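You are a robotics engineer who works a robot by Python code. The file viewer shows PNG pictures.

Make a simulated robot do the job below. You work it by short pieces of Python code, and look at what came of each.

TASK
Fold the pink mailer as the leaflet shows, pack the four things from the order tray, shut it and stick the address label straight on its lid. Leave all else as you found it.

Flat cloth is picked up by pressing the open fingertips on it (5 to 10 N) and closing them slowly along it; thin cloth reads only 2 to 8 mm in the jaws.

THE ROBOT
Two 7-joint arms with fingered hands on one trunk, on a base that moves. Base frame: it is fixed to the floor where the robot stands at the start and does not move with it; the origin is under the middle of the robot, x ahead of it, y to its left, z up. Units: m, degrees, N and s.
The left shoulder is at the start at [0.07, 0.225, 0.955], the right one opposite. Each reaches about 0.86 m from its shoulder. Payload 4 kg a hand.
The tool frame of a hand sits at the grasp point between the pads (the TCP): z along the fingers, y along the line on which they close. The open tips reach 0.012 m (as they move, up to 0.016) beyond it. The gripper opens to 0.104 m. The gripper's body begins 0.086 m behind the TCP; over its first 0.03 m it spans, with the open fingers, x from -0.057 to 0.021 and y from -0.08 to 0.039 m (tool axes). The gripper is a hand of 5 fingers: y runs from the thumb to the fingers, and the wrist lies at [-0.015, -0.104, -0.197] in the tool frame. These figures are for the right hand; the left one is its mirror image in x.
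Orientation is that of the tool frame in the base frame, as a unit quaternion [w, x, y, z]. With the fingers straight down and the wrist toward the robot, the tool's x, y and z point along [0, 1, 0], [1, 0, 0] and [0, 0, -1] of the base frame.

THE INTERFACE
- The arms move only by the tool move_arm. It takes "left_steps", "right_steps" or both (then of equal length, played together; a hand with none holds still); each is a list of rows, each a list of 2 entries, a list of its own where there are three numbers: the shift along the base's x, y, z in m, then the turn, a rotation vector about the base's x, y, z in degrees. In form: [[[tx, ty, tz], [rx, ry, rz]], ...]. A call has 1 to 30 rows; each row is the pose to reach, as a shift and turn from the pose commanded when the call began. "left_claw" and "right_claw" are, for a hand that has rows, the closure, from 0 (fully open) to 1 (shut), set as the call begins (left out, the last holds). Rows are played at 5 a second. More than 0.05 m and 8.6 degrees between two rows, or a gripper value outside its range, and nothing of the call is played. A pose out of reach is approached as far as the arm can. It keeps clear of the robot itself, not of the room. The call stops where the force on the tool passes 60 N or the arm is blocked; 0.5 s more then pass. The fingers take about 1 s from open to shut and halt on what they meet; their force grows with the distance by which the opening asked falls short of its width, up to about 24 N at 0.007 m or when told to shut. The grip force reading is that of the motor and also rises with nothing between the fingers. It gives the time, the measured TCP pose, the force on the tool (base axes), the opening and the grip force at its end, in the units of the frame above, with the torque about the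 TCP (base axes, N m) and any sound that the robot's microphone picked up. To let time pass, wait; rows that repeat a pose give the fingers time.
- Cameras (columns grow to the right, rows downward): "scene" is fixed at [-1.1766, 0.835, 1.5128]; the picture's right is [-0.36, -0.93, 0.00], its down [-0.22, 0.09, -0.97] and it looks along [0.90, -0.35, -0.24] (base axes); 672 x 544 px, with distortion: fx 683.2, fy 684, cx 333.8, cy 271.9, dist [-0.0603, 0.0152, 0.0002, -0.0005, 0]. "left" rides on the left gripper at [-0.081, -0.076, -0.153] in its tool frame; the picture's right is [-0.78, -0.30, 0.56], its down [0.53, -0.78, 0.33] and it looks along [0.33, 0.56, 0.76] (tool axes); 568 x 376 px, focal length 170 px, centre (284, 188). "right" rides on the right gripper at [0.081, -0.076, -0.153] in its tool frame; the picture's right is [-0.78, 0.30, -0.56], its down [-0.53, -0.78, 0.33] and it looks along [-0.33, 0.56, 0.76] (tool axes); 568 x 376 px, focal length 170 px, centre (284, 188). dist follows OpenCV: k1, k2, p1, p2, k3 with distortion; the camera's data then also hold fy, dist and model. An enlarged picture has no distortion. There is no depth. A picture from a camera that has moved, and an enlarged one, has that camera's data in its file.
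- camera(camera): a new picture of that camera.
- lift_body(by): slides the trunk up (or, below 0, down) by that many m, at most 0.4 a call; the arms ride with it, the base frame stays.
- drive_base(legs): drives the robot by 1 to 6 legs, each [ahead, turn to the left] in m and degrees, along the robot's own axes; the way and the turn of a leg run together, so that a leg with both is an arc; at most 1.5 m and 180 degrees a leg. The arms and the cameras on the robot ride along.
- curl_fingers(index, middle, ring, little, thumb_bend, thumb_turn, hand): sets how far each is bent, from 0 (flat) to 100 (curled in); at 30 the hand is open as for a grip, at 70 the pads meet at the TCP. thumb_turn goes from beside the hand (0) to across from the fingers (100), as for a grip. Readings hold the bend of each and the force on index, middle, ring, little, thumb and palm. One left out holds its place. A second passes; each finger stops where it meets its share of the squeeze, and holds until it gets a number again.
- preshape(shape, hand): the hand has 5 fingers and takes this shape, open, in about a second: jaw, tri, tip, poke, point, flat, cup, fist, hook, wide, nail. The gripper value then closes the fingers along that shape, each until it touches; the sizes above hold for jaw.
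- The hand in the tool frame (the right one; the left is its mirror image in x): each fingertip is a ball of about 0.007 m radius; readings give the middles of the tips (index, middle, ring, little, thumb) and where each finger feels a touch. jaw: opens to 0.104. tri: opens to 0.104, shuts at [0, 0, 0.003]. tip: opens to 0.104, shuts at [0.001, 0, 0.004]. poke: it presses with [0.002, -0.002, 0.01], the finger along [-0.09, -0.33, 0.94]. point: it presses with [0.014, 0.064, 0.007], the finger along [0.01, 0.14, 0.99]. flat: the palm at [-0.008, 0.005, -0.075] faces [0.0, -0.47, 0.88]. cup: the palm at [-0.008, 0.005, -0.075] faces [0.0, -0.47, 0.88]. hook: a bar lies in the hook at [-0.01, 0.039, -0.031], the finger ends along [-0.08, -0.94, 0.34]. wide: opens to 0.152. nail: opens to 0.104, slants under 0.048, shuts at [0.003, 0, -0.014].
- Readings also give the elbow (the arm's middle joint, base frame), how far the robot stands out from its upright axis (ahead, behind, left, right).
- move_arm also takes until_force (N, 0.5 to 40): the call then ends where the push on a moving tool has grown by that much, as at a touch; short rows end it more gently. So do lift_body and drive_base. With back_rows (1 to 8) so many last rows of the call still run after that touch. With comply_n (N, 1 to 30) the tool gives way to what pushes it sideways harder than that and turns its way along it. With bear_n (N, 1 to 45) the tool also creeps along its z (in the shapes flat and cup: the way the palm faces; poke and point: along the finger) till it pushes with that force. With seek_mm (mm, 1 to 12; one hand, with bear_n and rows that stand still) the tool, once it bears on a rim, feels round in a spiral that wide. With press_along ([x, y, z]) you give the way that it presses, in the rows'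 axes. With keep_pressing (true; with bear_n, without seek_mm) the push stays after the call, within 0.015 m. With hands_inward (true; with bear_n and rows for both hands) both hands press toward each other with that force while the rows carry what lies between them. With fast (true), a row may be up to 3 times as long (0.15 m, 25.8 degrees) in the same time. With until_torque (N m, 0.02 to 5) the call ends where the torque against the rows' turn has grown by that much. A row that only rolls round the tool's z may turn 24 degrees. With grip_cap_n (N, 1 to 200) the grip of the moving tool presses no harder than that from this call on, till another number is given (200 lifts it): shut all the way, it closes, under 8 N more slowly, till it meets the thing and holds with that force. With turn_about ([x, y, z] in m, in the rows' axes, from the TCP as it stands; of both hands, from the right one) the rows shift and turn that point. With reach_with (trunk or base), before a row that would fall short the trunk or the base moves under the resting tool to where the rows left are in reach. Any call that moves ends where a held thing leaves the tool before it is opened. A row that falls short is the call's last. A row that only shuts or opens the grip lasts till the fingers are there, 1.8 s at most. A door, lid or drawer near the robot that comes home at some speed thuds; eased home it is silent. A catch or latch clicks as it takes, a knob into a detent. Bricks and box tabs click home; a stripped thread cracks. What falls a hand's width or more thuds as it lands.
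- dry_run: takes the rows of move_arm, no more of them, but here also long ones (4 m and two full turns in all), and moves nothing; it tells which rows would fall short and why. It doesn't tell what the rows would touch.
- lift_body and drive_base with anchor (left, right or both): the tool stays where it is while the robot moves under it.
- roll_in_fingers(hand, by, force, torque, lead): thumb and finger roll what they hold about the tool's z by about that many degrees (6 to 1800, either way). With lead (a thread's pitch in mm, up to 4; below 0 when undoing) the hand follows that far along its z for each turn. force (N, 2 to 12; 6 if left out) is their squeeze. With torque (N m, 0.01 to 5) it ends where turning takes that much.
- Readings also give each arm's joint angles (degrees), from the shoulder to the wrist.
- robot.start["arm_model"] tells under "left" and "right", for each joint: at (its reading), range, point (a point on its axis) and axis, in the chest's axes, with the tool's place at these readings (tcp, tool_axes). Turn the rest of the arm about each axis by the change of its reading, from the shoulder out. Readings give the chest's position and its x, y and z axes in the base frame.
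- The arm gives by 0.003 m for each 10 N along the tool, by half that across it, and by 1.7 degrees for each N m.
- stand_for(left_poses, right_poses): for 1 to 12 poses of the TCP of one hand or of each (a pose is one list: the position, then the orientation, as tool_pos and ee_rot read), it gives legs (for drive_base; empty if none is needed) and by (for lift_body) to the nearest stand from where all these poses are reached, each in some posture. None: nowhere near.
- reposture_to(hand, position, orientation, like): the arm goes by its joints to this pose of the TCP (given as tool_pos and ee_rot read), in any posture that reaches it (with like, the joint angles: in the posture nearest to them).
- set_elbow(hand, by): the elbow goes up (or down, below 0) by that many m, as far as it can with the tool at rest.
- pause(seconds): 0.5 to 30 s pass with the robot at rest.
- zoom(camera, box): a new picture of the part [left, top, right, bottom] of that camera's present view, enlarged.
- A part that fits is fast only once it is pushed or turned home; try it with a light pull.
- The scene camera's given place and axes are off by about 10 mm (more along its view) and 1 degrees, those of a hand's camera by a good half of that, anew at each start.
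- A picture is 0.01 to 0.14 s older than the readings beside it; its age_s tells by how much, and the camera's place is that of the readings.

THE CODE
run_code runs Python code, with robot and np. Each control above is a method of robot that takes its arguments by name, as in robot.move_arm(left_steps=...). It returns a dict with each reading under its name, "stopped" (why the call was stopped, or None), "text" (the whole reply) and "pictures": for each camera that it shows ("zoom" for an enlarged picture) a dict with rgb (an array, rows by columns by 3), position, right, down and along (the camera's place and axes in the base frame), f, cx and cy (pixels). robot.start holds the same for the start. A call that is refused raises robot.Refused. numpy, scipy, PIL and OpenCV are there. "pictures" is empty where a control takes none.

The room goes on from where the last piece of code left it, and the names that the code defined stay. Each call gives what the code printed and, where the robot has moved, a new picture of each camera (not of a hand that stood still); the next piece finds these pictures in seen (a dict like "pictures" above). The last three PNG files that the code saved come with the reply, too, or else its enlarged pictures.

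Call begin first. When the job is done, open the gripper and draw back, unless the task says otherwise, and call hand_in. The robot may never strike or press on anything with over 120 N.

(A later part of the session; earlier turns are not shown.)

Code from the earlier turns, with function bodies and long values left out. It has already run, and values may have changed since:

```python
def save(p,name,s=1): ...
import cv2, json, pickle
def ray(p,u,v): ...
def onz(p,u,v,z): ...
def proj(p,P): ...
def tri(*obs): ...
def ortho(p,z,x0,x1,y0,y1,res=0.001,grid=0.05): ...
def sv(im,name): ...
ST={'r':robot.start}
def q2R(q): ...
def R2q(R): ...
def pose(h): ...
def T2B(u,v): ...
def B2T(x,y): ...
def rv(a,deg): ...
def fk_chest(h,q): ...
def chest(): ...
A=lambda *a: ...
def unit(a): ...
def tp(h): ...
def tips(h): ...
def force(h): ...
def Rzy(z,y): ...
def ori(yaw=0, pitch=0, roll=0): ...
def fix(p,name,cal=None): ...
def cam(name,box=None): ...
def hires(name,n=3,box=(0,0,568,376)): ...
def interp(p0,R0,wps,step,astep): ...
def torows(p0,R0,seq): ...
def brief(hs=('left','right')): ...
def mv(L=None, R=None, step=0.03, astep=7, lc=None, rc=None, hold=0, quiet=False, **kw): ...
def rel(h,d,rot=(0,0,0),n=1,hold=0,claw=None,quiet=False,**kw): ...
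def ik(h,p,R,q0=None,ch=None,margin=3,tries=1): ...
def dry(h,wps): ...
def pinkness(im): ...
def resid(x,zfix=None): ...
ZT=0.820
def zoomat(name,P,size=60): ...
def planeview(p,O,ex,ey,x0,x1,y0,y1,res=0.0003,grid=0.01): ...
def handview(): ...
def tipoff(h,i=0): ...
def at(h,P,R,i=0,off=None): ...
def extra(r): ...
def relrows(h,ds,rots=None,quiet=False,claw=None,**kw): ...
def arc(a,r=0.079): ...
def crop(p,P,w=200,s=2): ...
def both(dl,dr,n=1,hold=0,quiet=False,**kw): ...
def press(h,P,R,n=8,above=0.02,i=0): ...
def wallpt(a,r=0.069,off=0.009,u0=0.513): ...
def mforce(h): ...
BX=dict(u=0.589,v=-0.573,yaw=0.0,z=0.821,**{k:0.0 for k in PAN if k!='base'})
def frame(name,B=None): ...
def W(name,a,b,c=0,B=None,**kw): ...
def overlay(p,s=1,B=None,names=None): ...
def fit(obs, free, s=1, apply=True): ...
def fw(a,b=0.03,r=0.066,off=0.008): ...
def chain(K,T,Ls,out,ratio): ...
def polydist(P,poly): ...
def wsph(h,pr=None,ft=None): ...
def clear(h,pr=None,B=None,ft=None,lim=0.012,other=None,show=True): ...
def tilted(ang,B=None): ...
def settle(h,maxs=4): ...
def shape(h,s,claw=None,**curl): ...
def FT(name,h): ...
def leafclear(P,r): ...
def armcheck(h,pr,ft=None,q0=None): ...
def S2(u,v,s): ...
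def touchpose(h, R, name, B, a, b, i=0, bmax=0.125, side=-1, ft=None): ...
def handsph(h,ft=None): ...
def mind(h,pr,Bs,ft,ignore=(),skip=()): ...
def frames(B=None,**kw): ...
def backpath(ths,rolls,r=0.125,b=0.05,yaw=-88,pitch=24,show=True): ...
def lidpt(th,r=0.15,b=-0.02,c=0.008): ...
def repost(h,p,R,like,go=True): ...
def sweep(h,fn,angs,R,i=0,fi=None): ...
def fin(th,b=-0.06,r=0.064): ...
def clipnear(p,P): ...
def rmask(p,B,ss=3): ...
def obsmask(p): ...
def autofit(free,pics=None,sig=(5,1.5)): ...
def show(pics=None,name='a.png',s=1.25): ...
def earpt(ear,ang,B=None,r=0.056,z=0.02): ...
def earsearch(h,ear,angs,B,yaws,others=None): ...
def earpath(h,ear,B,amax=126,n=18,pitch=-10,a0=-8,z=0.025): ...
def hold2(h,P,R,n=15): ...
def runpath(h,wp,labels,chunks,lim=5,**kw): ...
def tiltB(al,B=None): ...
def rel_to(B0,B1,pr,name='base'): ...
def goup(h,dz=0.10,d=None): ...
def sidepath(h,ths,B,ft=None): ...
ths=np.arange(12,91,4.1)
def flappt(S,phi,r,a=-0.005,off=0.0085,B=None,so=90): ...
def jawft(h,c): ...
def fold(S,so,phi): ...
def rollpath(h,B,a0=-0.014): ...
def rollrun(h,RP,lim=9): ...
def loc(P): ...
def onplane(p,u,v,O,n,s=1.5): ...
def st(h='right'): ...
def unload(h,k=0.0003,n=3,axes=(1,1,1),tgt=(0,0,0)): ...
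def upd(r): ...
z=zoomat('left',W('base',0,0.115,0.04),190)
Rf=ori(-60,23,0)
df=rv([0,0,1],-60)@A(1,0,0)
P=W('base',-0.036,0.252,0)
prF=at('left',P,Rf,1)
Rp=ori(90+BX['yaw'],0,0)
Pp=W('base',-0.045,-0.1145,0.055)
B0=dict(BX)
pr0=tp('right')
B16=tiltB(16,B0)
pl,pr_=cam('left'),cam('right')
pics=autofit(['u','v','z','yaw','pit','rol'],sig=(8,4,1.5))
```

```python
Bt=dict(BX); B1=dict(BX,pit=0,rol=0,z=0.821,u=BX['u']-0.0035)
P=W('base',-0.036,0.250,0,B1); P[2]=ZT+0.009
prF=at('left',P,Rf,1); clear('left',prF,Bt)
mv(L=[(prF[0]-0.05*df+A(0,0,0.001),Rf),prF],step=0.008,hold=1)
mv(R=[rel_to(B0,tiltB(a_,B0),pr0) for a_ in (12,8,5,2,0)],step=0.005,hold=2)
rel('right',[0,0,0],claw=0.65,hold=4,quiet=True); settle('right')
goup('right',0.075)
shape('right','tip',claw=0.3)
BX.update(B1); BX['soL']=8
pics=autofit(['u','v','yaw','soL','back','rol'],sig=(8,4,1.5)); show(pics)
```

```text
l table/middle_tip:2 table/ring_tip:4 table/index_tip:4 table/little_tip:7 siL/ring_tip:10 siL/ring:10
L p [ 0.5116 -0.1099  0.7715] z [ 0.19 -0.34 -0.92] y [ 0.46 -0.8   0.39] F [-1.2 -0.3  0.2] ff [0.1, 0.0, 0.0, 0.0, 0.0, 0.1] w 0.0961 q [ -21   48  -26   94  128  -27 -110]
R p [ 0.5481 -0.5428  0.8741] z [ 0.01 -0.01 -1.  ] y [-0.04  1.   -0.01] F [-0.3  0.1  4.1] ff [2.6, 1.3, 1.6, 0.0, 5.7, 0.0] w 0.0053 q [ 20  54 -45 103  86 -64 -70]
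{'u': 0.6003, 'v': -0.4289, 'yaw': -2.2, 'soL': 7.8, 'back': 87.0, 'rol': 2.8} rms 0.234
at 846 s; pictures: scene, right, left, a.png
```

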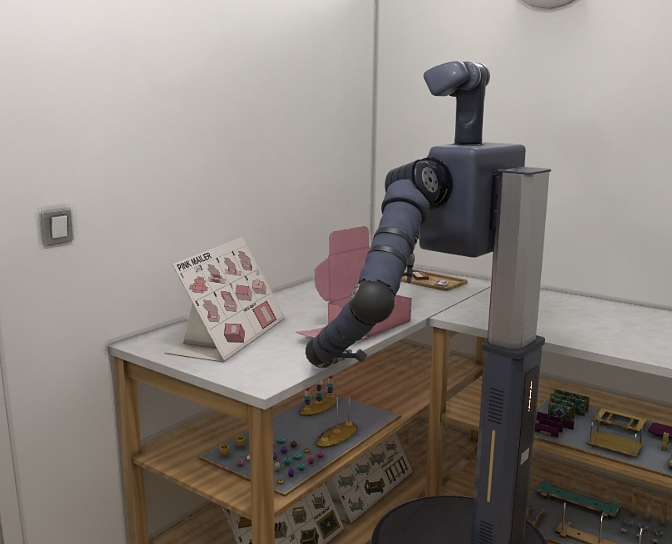

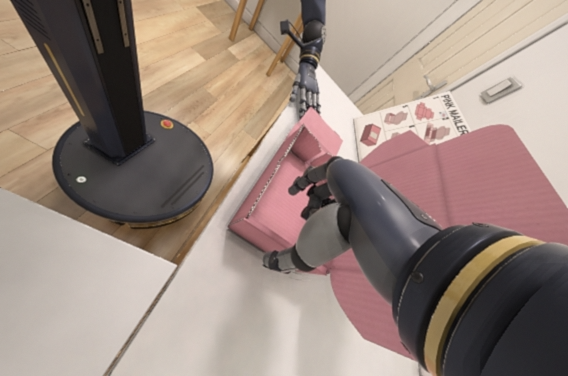

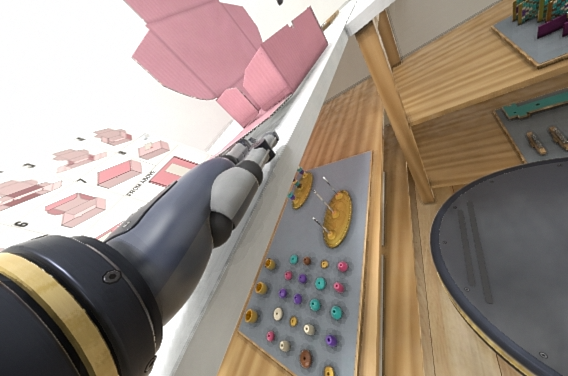

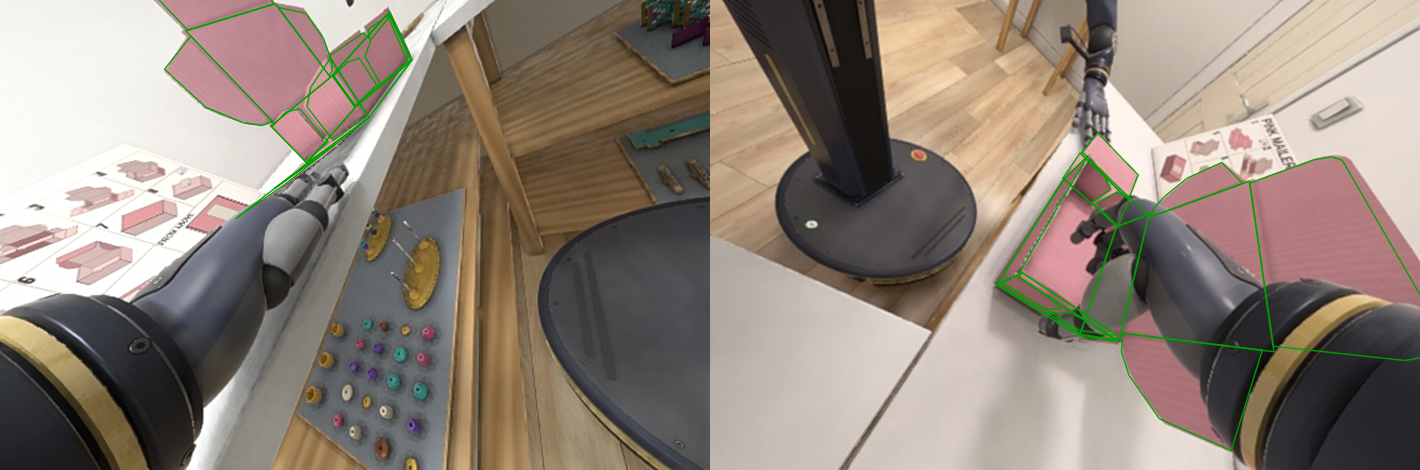

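```python
BX['rol']=0
RRh=ori(88+BX['yaw'],0,0); Ph=W('base',-0.014,-0.042,0.012)
clear('right',(Ph,RRh),lim=0.02)
hold2('right',Ph,RRh)
pics=autofit(['u','v','yaw','soL','back'],sig=(8,4,1.5)); show(pics,'b.png')
o=sidepath('left',ths,BX); wp=[x[0] for x in o]
print(tp('left')[0],wp[0][0])
for th,pr in list(zip(ths,wp))[::6]: clear('left',pr,dict(BX,soL=th),other=wsph('right'),lim=0.004)
i=runpath('left',wp,ths,(3,6,9,13),lim=5)
BX['soL']=ths[i-1]
pics=autofit(['soL','spL']); show(pics)
```

```text
r base/index_tip:0 base/thumb_tip:1 table/index_tip:2 table/thumb_tip:3 siR/thumb_tip:16 base/index:17 siR/thumb:19 feR/thumb_tip:20
STOPPED stopped in row 6 (right hand): the force on the tool changed by as much as was asked; the commanded pose now lies on the row's line, as far along as the tool got
R p [ 0.5866 -0.4699  0.8348] z [ 0.  0. -1.] y [0.07 1.   0.  ] F [ 0.1 -0.1 14.5] ff [7.2, 0.0, 0.0, 0.1, 7.1, 0.0] w 0.0623 q [ 23  40 -50  94  76 -60 -61]
{'u': 0.5983, 'v': -0.4357, 'yaw': -3.1, 'soL': 11.2, 'back': 86.8} rms 0.138
[ 0.5106 -0.1082  0.7702] [ 0.5256 -0.1027  0.7707]
l siL/index:-1 siL/index_tip:2 table/middle_tip:2 other/index_tip/index:235
l siL/middle_tip:0 siL/index:0 siL/index_tip:0 other/middle_tip/index:206
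l siL/middle_tip:0 other/middle_tip/index:168
l siL/middle_tip:0 other/middle_tip/index:122
20 [-0.3  0.3 -0.9] [0.7, 0.1, 0.0, 0.0, 0.0, 0.0] other [-0.4  0.4 15.1]
33 [-0.1  0.9 -0.7] [0.1, 0.9, 0.0, 0.0, 0.0, 0.0] other [ 0.3 -0.1 14.5]
45 [ 0.1  0.5 -0.6] [0.1, 0.9, 0.0, 0.0, 0.0, 0.0] other [ 0.3  0.1 13.9]
61 [-0.4  1.5 -0.4] [0.0, 1.1, 0.0, 0.0, 0.0, 0.0] other [-0.8 -0.7 15. ]
{'soL': 59.2, 'spL': 13.6} rms 0.166
at 861 s; pictures: scene, right, left, b.png, a.png
```

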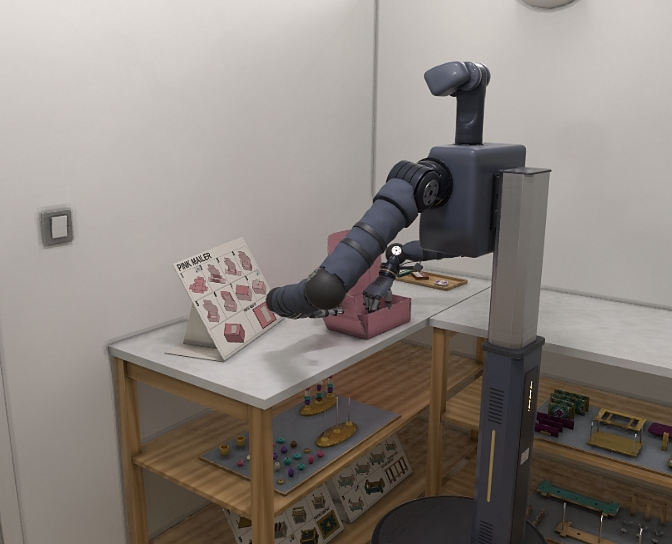

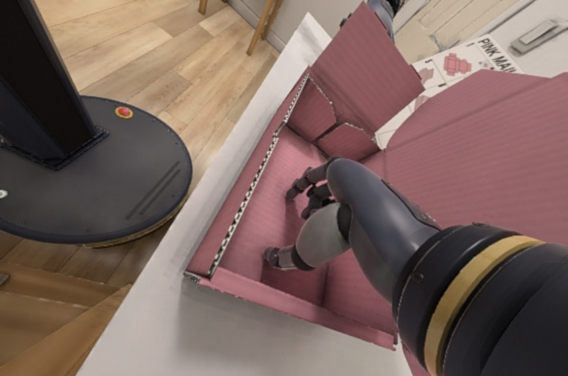

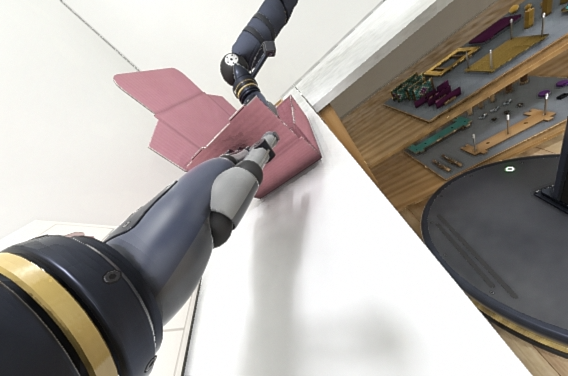

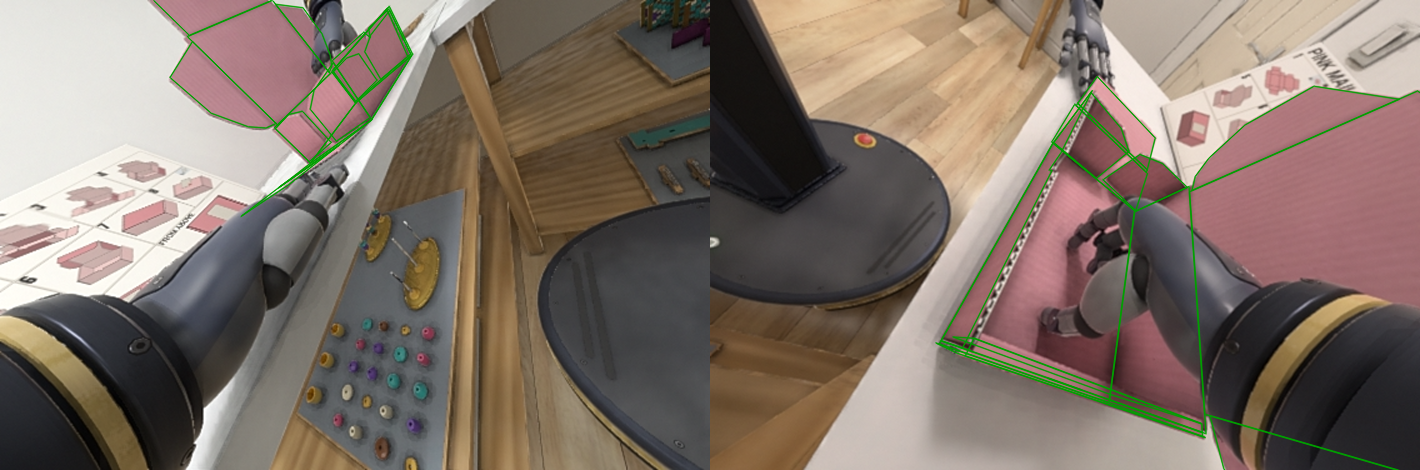

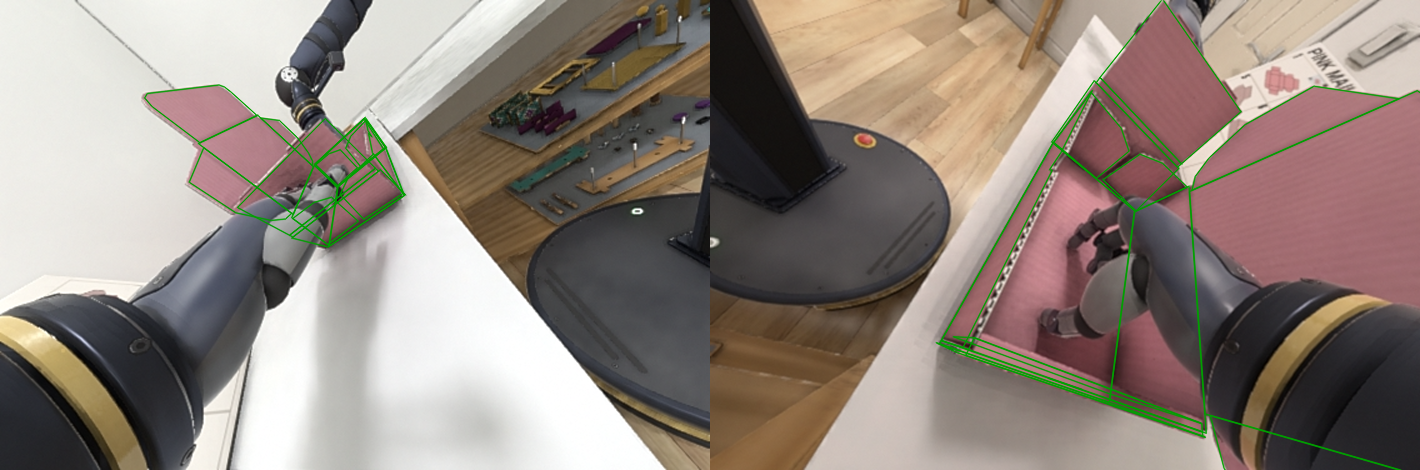

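```python
i=runpath('left',wp[13:],ths[13:],(3,5,7),lim=5)
Rf2=ori(-88+BX['yaw'],24,0); phis=np.arange(0,71,5)
wp2=[at('left',flappt('L',f,r),Rf2,1) for f,r in zip(phis,np.interp(phis,[0,40,70],[0.035,0.05,0.055]))]
clear('left',wp2[-1],dict(BX,soL=90,spL=60,siL=10),other=wsph('right'))
i=runpath('left',wp2,phis,(3,6,9,12,15),lim=5)
z=zoomat('right',W('base',0,0.105,0.07),150); sv(overlay(z,1.5,dict(BX,soL=89,spL=62,siL=8),['soL','spL','siL']),'b.png')
mv(L=wp2[::-1][1:],step=0.008,quiet=True)
p,R=tp('left')
mv(L=[(p+A(0,0.04,0.0),R),(p+A(0,0.08,0.03),R)],step=0.015,hold=1)
shape('left','jaw',claw=0.28)
BX.update(soL=65,spL=32,siL=2)
pics=autofit(['soL','spL']); show(pics)
```

```text
74 [ 0.2  1.  -0.4] [0.1, 1.0, 0.1, 0.1, 0.0, 0.0] other [ 0.2 -0.2 13.7]
82 [-0.   0.8  0.1] [0.0, 0.8, 0.1, 0.1, 0.0, 0.1] other [-0.5 -0.5 13.4]
90 [-0.3  0.7  0.3] [0.0, 0.7, 0.0, 0.1, 0.1, 0.0] other [ 0.  -0.7 14.7]
l siL/index_tip:1 siL/middle_tip:3 siL/ring_tip:5 other/middle_tip/middle:55
10 [0.3 1.4 0.1] [0.0, 1.5, 0.1, 0.1, 0.0, 0.1] other [ 0.1 -0.9 14.2]
25 [0.6 1.7 0.4] [0.0, 1.9, 0.0, 0.1, 0.0, 0.0] other [ 0.  -0.4 14.5]
40 [0.5 2.2 1.2] [0.0, 2.2, 0.0, 0.0, 0.0, 0.1] other [ 0.4 -1.1 14.6]
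55 [0.2 2.1 1.2] [0.0, 2.1, 0.0, 0.0, 0.1, 0.0] other [ 1.1 -0.4 14.4]
70 [-0.1  1.2  1.4] [0.0, 1.4, 0.1, 0.0, 0.0, 0.0] other [ 0.6 -0.6 14.2]
L p [ 0.5897 -0.1387  0.9091] z [-0.01 -0.4  -0.92] y [-0.02 -0.92  0.4 ] F [1.  0.5 0.3] ff [0.0, 0.0, 0.0, 0.1, 0.1, 0.0] w 0.0 q [ 14  56 -39  96 118 -57 -89]
{'soL': 65.7, 'spL': 33.7} rms 0.176
at 883 s; pictures: scene, left, b.png, a.png
```

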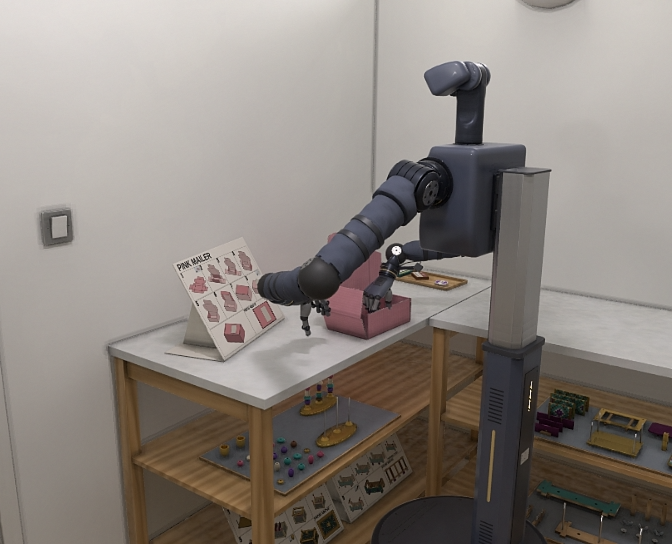

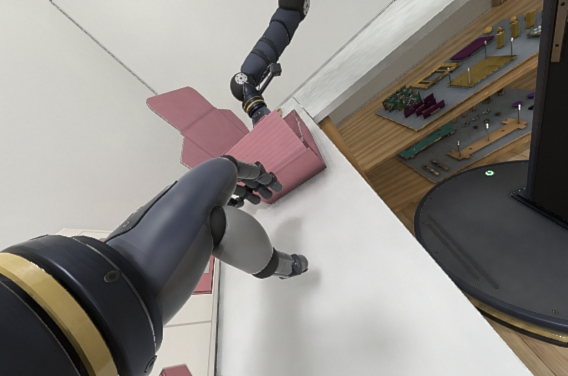

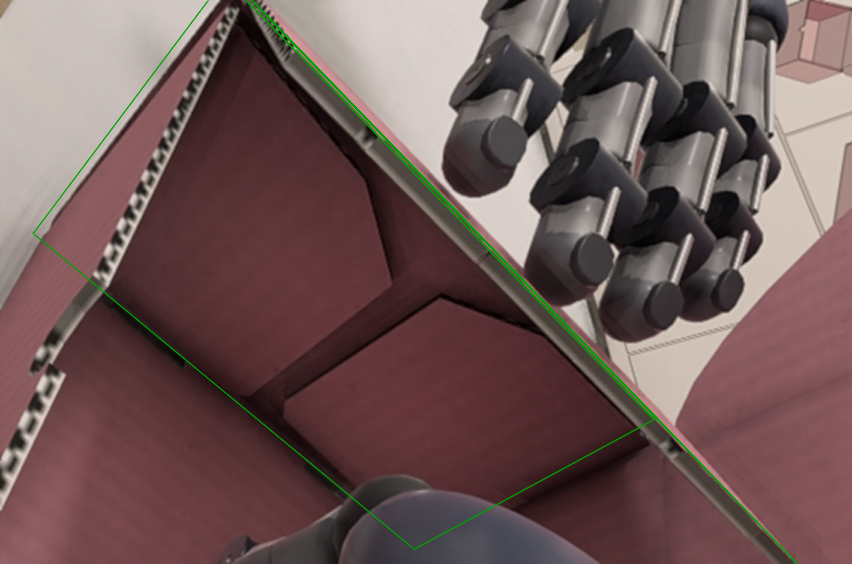

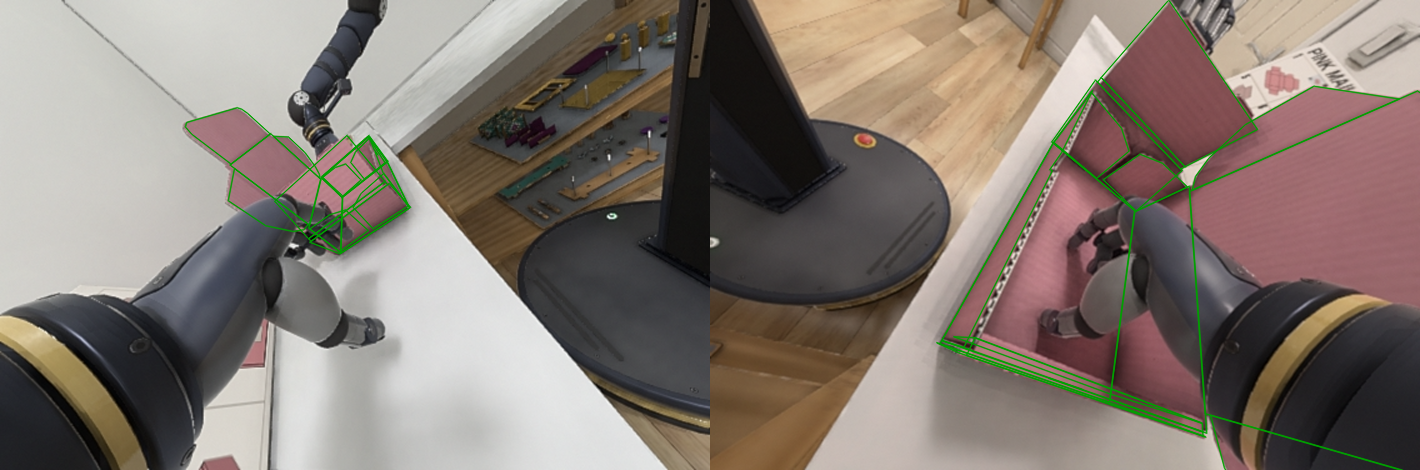

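```python
old=dict(BX)
pics=autofit(['u','v','yaw','soL','spL','back']); show(pics,'b.png')
Rb,tb=frame('base'); ea=Rb[:,0]; eb=Rb[:,1]
RP=rollpath('left',BX); RP=[((pr[0]+0.001*eb,pr[1]),c,kw) for pr,c,kw in RP]
pr=RP[0][0]
mv(L=[(pr[0]+A(0,0.04,0.005),pr[1]),(pr[0]+A(0,0.012,0.002),pr[1]),pr],step=0.012,hold=2)
mv(L=[x[0] for x in RP[1:7]],step=0.008,hold=2)
kw=rollrun('left',RP[7:9],lim=6)
```

```text
{'u': 0.5992, 'v': -0.4361, 'yaw': -3.3, 'soL': 65.1, 'spL': 32.7, 'back': 87.0} rms 0.158
L p [ 0.5941 -0.2451  0.9248] z [-0.04 -0.59 -0.81] y [-0.05 -0.81  0.59] F [-0.2 -0.5  0. ] ff [0.0, 0.0, 0.0, 0.1, 0.0, 0.1] w 0.0764 q [ 17  43 -41  93 120 -56 -91]
L p [ 0.5913 -0.3334  0.8964] z [-0.03 -0.59 -0.8 ] y [-0.04 -0.8   0.59] F [0.4 0.6 1.1] ff [0.2, 1.7, 0.0, 0.0, 0.0, 0.1] w 0.0774 q [ 20  32 -48  89 112 -49 -88]
[90, 81, 9] c 0.32 w 0.0735 [0.2 1.3 1.5] [1.3, 0.5, 0.1, 0.0, 3.9, 0.0] other [ 0.1 -1.  13.6]
[90, 88, 10] c 0.36 w 0.0686 [2.2 3.  1.2] [1.0, 0.1, 0.3, 0.0, 3.3, 0.1] other [ 0.5 -0.3 14.6]
at 892 s; pictures: scene, left, b.png
```

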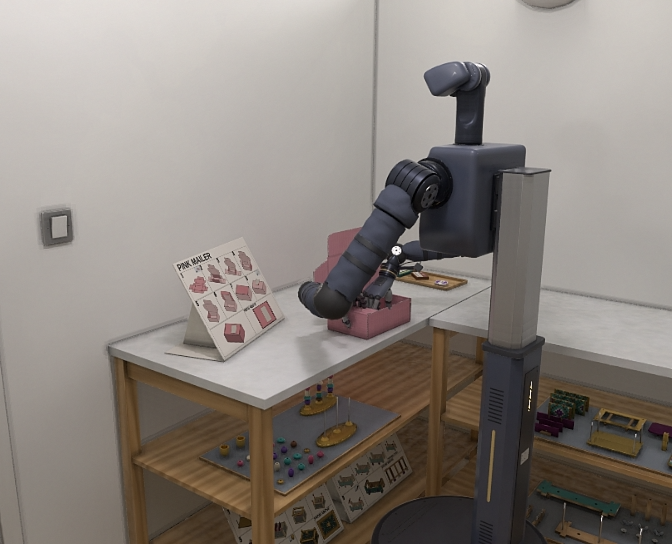

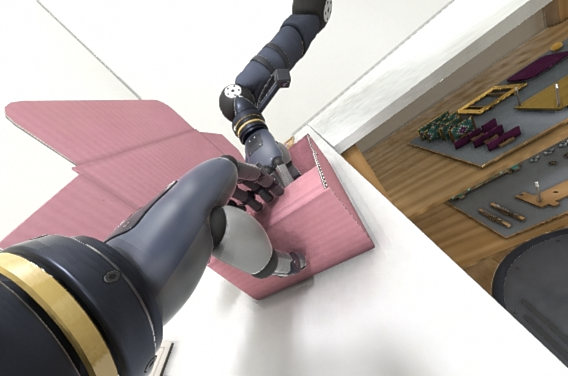

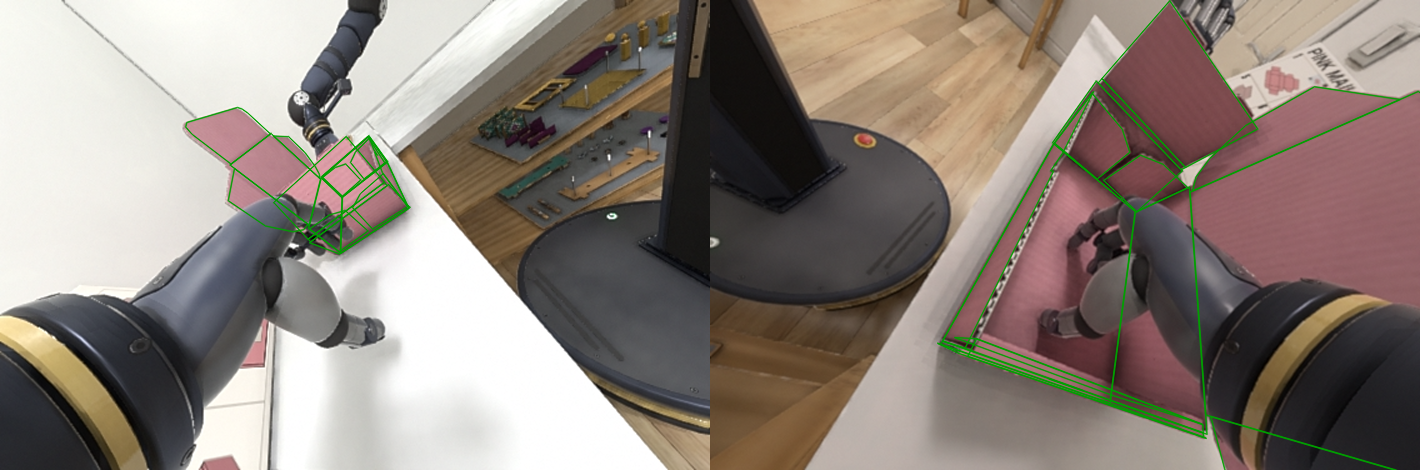

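```python
kw=rollrun('left',RP[9:17],lim=7); BX.update(kw)
z=zoomat('right',W('base',0,0.095,0.035),160)
sv(np.hstack([cv2.resize(z['rgb'].astype(np.uint8),None,fx=1.5,fy=1.5,interpolation=cv2.INTER_CUBIC),overlay(z,1.5,None,['soL','spL','siL'])]),'a.png')
```

```text
[90, 90, 15] c 0.40 w 0.063 [2.3 3.7 2.4] [0.4, 0.1, 0.8, 0.0, 2.5, 0.0] other [-0.1 -0.5 14.1]
[90, 90, 22] c 0.44 w 0.0582 [0.6 3.6 2.2] [0.7, 0.3, 0.2, 0.0, 3.2, 0.0] other [ 1.3 -0.5 14. ]
[90, 90, 30] c 0.48 w 0.0555 [-0.7  3.2  1.2] [1.0, 0.3, 0.2, 0.0, 4.4, 0.0] other [-0.2 -0.8 13.8]
[90, 90, 38] c 0.52 w 0.0507 [-0.5  3.3  1.7] [1.1, 0.5, 0.3, 0.0, 4.7, 0.1] other [ 0.1 -1.4 14.6]
[90, 90, 45] c 0.57 w 0.0439 [-1.3  3.7  3.3] [2.0, 0.3, 0.2, 0.0, 7.5, 0.0] other [-1.7 -1.5 15.7]
halt
at 899 s; pictures: scene, left, a.png
```

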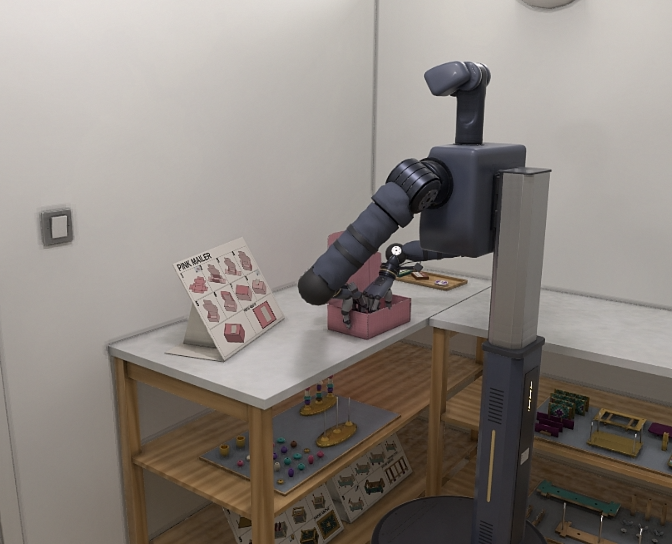

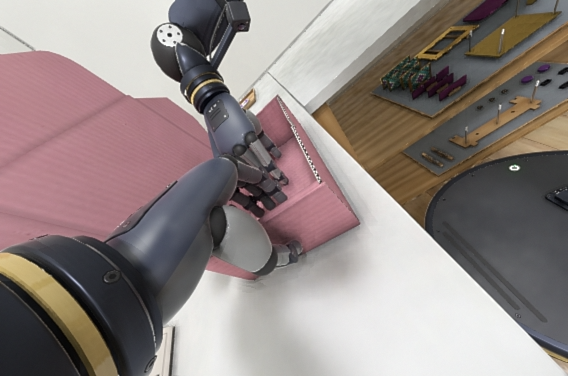

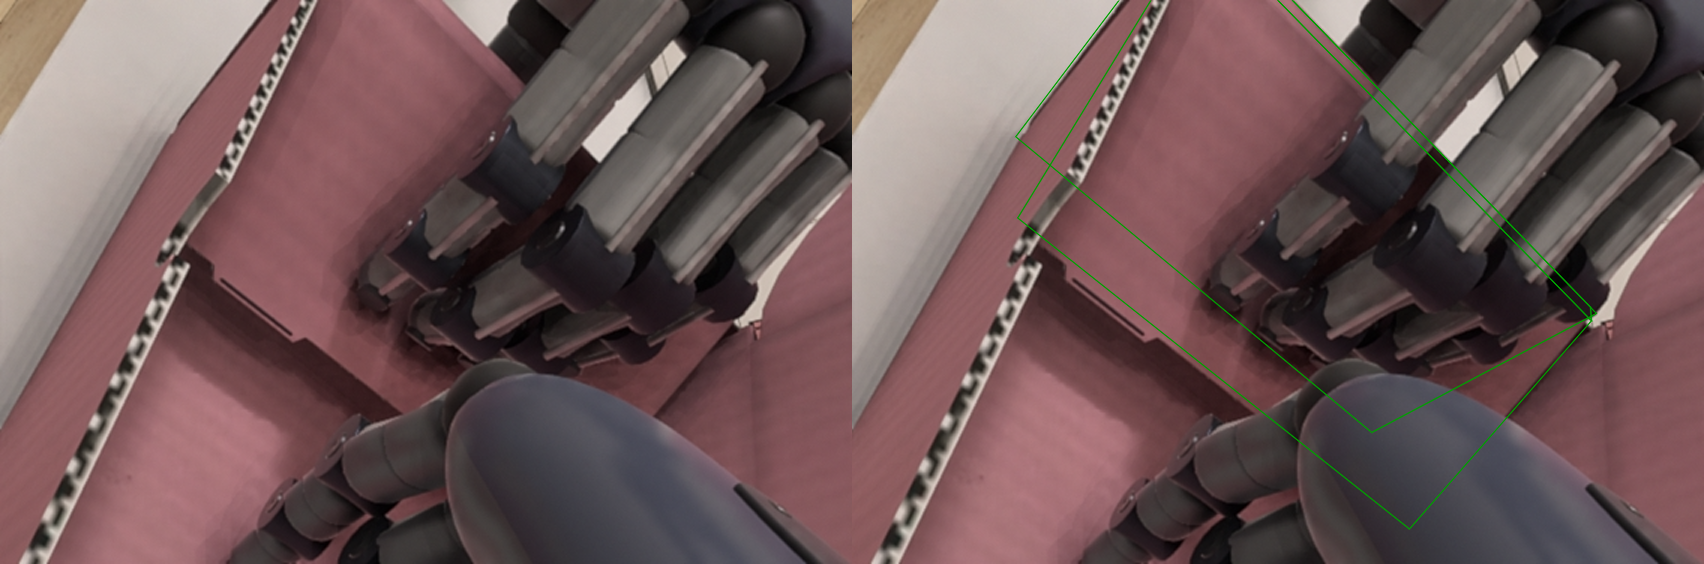

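```python
RP2=[((pr[0]+0.001*eb,pr[1]),c,kw) for pr,c,kw in RP[14:17]]
kw=rollrun('left',RP2,lim=9)
unload('left',axes=(1,1,1))
for cap in (12,16,20,22,22,24,24,24):
    r=rel('left',[0,0,0.0003],hold=4,claw=1.0,grip_cap_n=cap,quiet=True); st('left')
    if ST['r']['left_width']<0.008: break
    unload('left',axes=(1,1,1),n=2)
    if ST['r']['left_width']<0.008: break
z=zoomat('right',W('base',-0.035,0.10,0.003),50); ims=[z['rgb'].astype(np.uint8)]; sv(np.hstack(ims),'a.png')
```

```text
[90, 90, 52] c 0.63 w 0.0382 [-1.3  5.6  2.6] [1.2, 0.2, 0.3, 0.0, 4.2, 0.0] other [ 0.4  0.2 16.7]
[90, 90, 60] c 0.68 w 0.0354 [0.8 5.4 2.1] [1.4, 0.0, 0.0, 0.0, 4.3, 0.0] other [-0.4 -0.4 16.2]
[90, 90, 68] c 0.74 w 0.0279 [-0.5  6.2  4.4] [2.1, 0.1, 0.1, 0.0, 8.3, 0.1] other [-0.1 -0.9 16.6]
w 0.0261 F [0.8 0.3 1. ] [0.7, 0.5, 0.0, 0.0, 1.0, 0.0] tips [[-0.0195, 0.087, 0.0328], [-0.0126, 0.1296, 0.0281]] None
w 0.0227 F [1.3 4.5 0.2] [4.3, 2.1, 0.0, 0.0, 10.8, 0.1] tips [[-0.0192, 0.0919, 0.0323], [-0.0135, 0.1274, 0.0282]] None
w 0.0227 F [-1.   2.6  0.1] [4.6, 2.4, 0.0, 0.1, 9.8, 0.1] tips [[-0.0191, 0.0923, 0.0324], [-0.0134, 0.1278, 0.0283]] None
w 0.0197 F [1.9 3.2 0.1] [7.0, 2.9, 0.1, 0.0, 13.0, 0.0] tips [[-0.0214, 0.0956, 0.032], [-0.0147, 0.1293, 0.0281]] None
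w 0.0191 F [0.3 2.2 0.3] [7.0, 2.9, 1.3, 0.1, 13.5, 0.0] tips [[-0.0213, 0.0951, 0.0325], [-0.0145, 0.1294, 0.0282]] None
w 0.0155 F [ 2.2 -0.   0.3] [8.3, 4.7, 1.1, 1.3, 15.9, 0.0] tips [[-0.0208, 0.0956, 0.033], [-0.0121, 0.1281, 0.0297]] None
w 0.0155 F [-0.1 -0.  -0.5] [8.2, 4.7, 1.1, 1.4, 15.9, 0.0] tips [[-0.0201, 0.0966, 0.033], [-0.0121, 0.1282, 0.0298]] None
w 0.0156 F [ 0.3  2.1 -1. ] [8.7, 4.7, 1.5, 0.5, 17.7, 0.0] tips [[-0.0199, 0.0986, 0.0338], [-0.0121, 0.1286, 0.0297]] None
w 0.0155 F [-0.4  0.7 -0.3] [8.3, 4.4, 1.5, 0.4, 16.5, 0.0] tips [[-0.0195, 0.0992, 0.034], [-0.0122, 0.1275, 0.0313]] None
w 0.0154 F [-0.5  2.1  0.3] [8.1, 4.1, 1.2, 0.2, 16.6, 0.0] tips [[-0.0196, 0.0992, 0.0335], [-0.0123, 0.1276, 0.0308]] None
w 0.0142 F [-0.6  0.9  0.4] [8.6, 5.1, 1.0, 1.6, 17.1, 0.0] tips [[-0.0188, 0.1012, 0.0337], [-0.0132, 0.1282, 0.0314]] None
w 0.0124 F [-1.5  1.8 -0.1] [9.7, 4.2, 0.6, 2.0, 18.0, 0.0] tips [[-0.0199, 0.1024, 0.0325], [-0.0129, 0.1282, 0.0316]] None
w 0.0079 F [-1.2  3.2 -0.4] [7.8, 3.9, 0.9, 1.2, 17.6, 0.0] tips [[-0.0181, 0.1076, 0.0334], [-0.013, 0.1279, 0.0329]] None
at 928 s; pictures: scene, left, a.png
```

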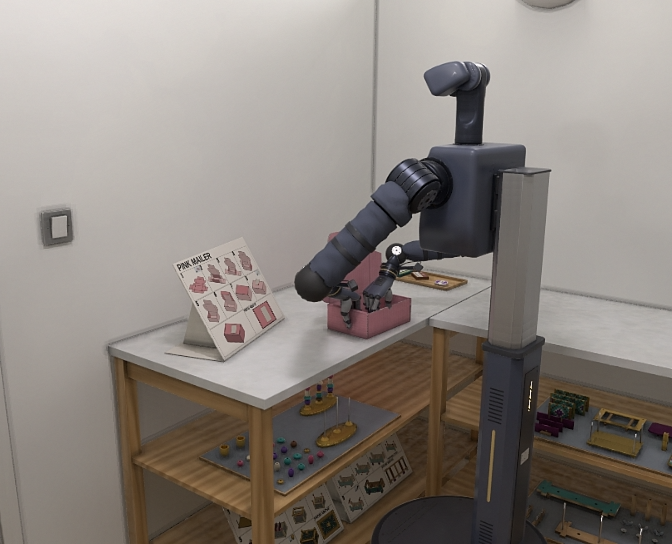

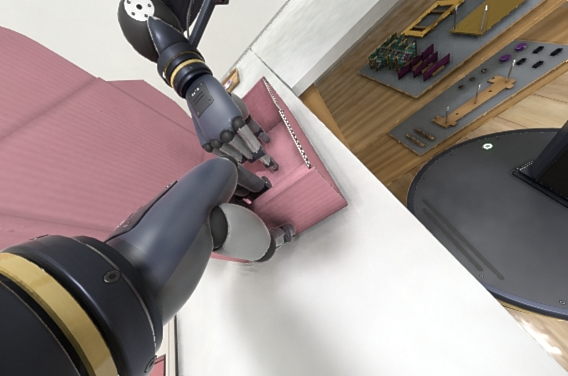

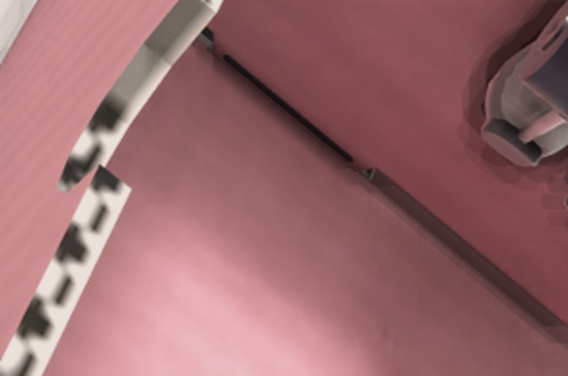

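```python
unload('left',n=2)
r=rel('left',[0,0,-0.001],hold=4,claw=1.0,grip_cap_n=24,quiet=True); st('left')
for k in range(3):
    p,R=tp('left'); T=tips('left')[4]; Q=rv(ea,2.0)
    r=mv(L=[(T+Q@(p-T)-A(0,0,0.0007),Q@R)],step=0.002,astep=1,hold=3,quiet=True); st('left')
z=zoomat('right',W('base',-0.035,0.10,0.003),50); ims.append(z['rgb'].astype(np.uint8))
unload('left')
for cap in (10,5,2):
    rel('left',[0,0,0],hold=4,claw=1.0,grip_cap_n=cap,quiet=True); st('left')
z=zoomat('right',W('base',-0.035,0.10,0.003),50); ims.append(z['rgb'].astype(np.uint8)); sv(np.hstack(ims[-3:]),'a.png')
```

```text
w 0.0044 F [-0.2 -0.7 -1.6] [9.9, 5.3, 0.9, 3.0, 18.5, 0.0] tips [[-0.0198, 0.1085, 0.0335], [-0.0132, 0.1276, 0.0333]] None
w 0.0044 F [-0.2  1.8  0.2] [9.3, 4.9, 0.6, 2.8, 19.7, 0.0] tips [[-0.0196, 0.108, 0.0321], [-0.013, 0.1271, 0.0319]] None
w 0.0051 F [-0.6  1.   0.3] [9.5, 5.5, 1.6, 2.0, 19.6, 0.0] tips [[-0.0193, 0.108, 0.0316], [-0.0128, 0.1272, 0.0315]] None
w 0.0051 F [1.7 1.7 1. ] [9.8, 5.1, 2.1, 0.9, 20.1, 0.1] tips [[-0.0203, 0.1079, 0.0309], [-0.0138, 0.1271, 0.0316]] None
w 0.0051 F [0.5 0.8 1. ] [10.5, 5.5, 2.2, 0.6, 19.8, 0.0] tips [[-0.0203, 0.108, 0.0304], [-0.0137, 0.1271, 0.0318]] None
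w 0.0051 F [-2.5  0.7  2.6] [10.2, 5.6, 3.2, 0.6, 20.3, 0.0] tips [[-0.0201, 0.1081, 0.0302], [-0.0136, 0.1272, 0.0316]] None
  ##  941.2 heard: click, click
  >> heard: click, click
w 0.0045 F [-2.2  0.3  2.1] [3.9, 2.6, 0.9, 0.9, 8.2, 0.0] tips [[-0.0188, 0.1081, 0.0305], [-0.013, 0.1269, 0.0307]] None
w 0.0072 F [-1.7  1.4  1.5] [1.9, 1.2, 0.0, 1.3, 4.5, 0.0] tips [[-0.0182, 0.107, 0.0298], [-0.0134, 0.1283, 0.0308]] None
w 0.0063 F [-1.4 -0.   1.7] [0.9, 0.9, 0.0, 0.1, 2.4, 0.1] tips [[-0.019, 0.1071, 0.0299], [-0.0133, 0.1291, 0.0306]] None
at 944 s; pictures: scene, left, a.png
```

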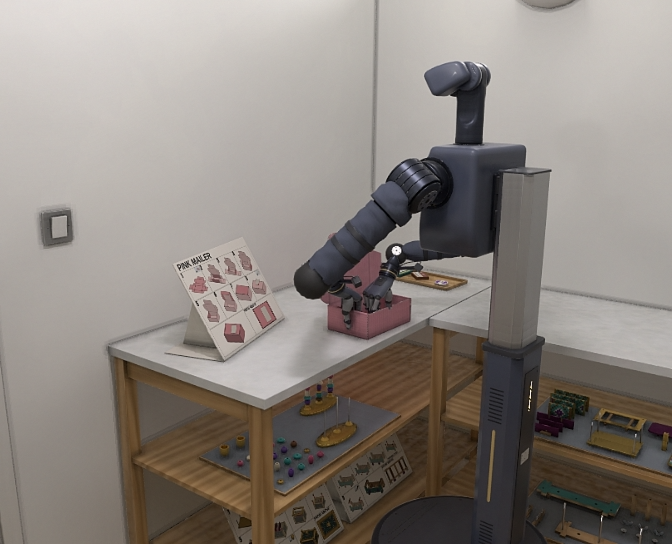

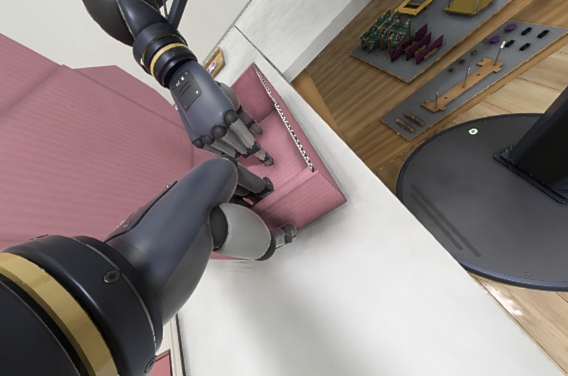

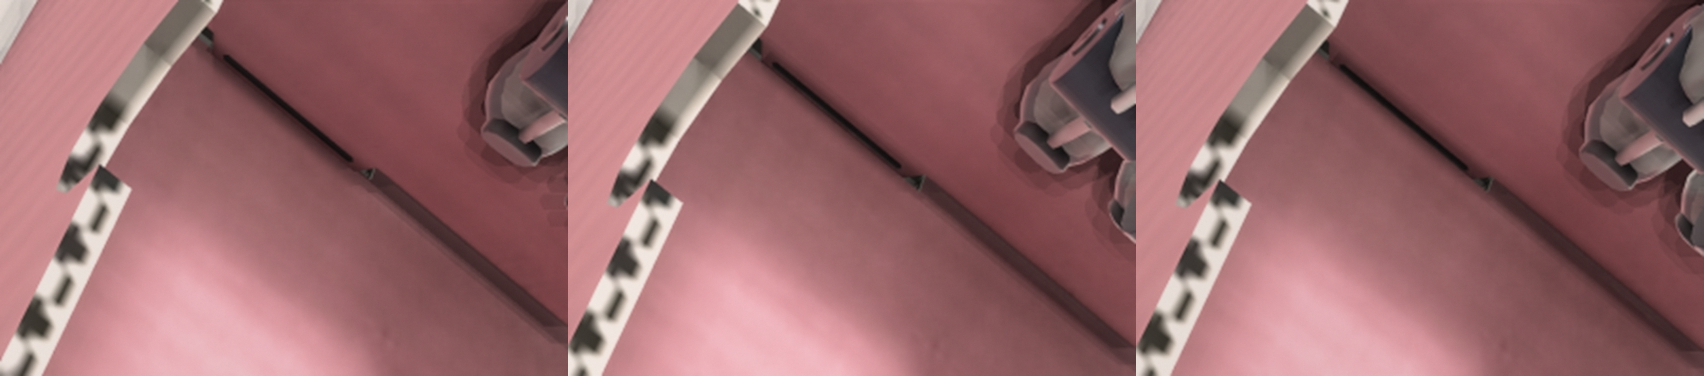

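```python
rel('left',[0,0,0],hold=4,claw=0.65,grip_cap_n=12,quiet=True); settle('left')
goup('left',0.085)
p,R=tp('left'); mv(L=[(p+A(-0.03,0.08,0.03),R)],step=0.02,quiet=True)
goup('right',0.12)
p,R=tp('right'); mv(R=[(p+A(-0.03,-0.14,0.03),R)],step=0.02)
BX.update(soL=90,spL=90,siL=90)
pics=autofit(['u','v','yaw','back']); show(pics)
ps=cam('scene',[165,225,300,370]); sv(cv2.resize(ps['rgb'].astype(np.uint8),None,fx=1.6,fy=1.6,interpolation=cv2.INTER_CUBIC),'b.png')
z=zoomat('right',W('base',0,0.105,0.03),130); z2=zoomat('left',W('base',0,-0.105,0.03),130)
sv(np.hstack([cv2.resize(q['rgb'].astype(np.uint8),None,fx=1.5,fy=1.5,interpolation=cv2.INTER_CUBIC) for q in (z,z2)]),'c.png')
```

```text
##  945.7 heard: click, click
  >> heard: click, click
STOPPED stopped in row 3 (right hand): the held thing left the tool; the commanded pose is now the measured one
R p [ 0.5559 -0.6112  0.9845] z [ 0.01  0.01 -1.  ] y [0.07 1.   0.01] F [-0.1 -0.4 -0.2] ff [0.0, 0.0, 0.0, 0.0, 0.0, 0.0] w 0.0744 q [ 20  68 -33 110 100 -69 -66]
{'u': 0.5999, 'v': -0.4337, 'yaw': -2.6, 'back': 86.9} rms 0.123
at 954 s; pictures: scene, right, left, a.png, b.png, c.png
```

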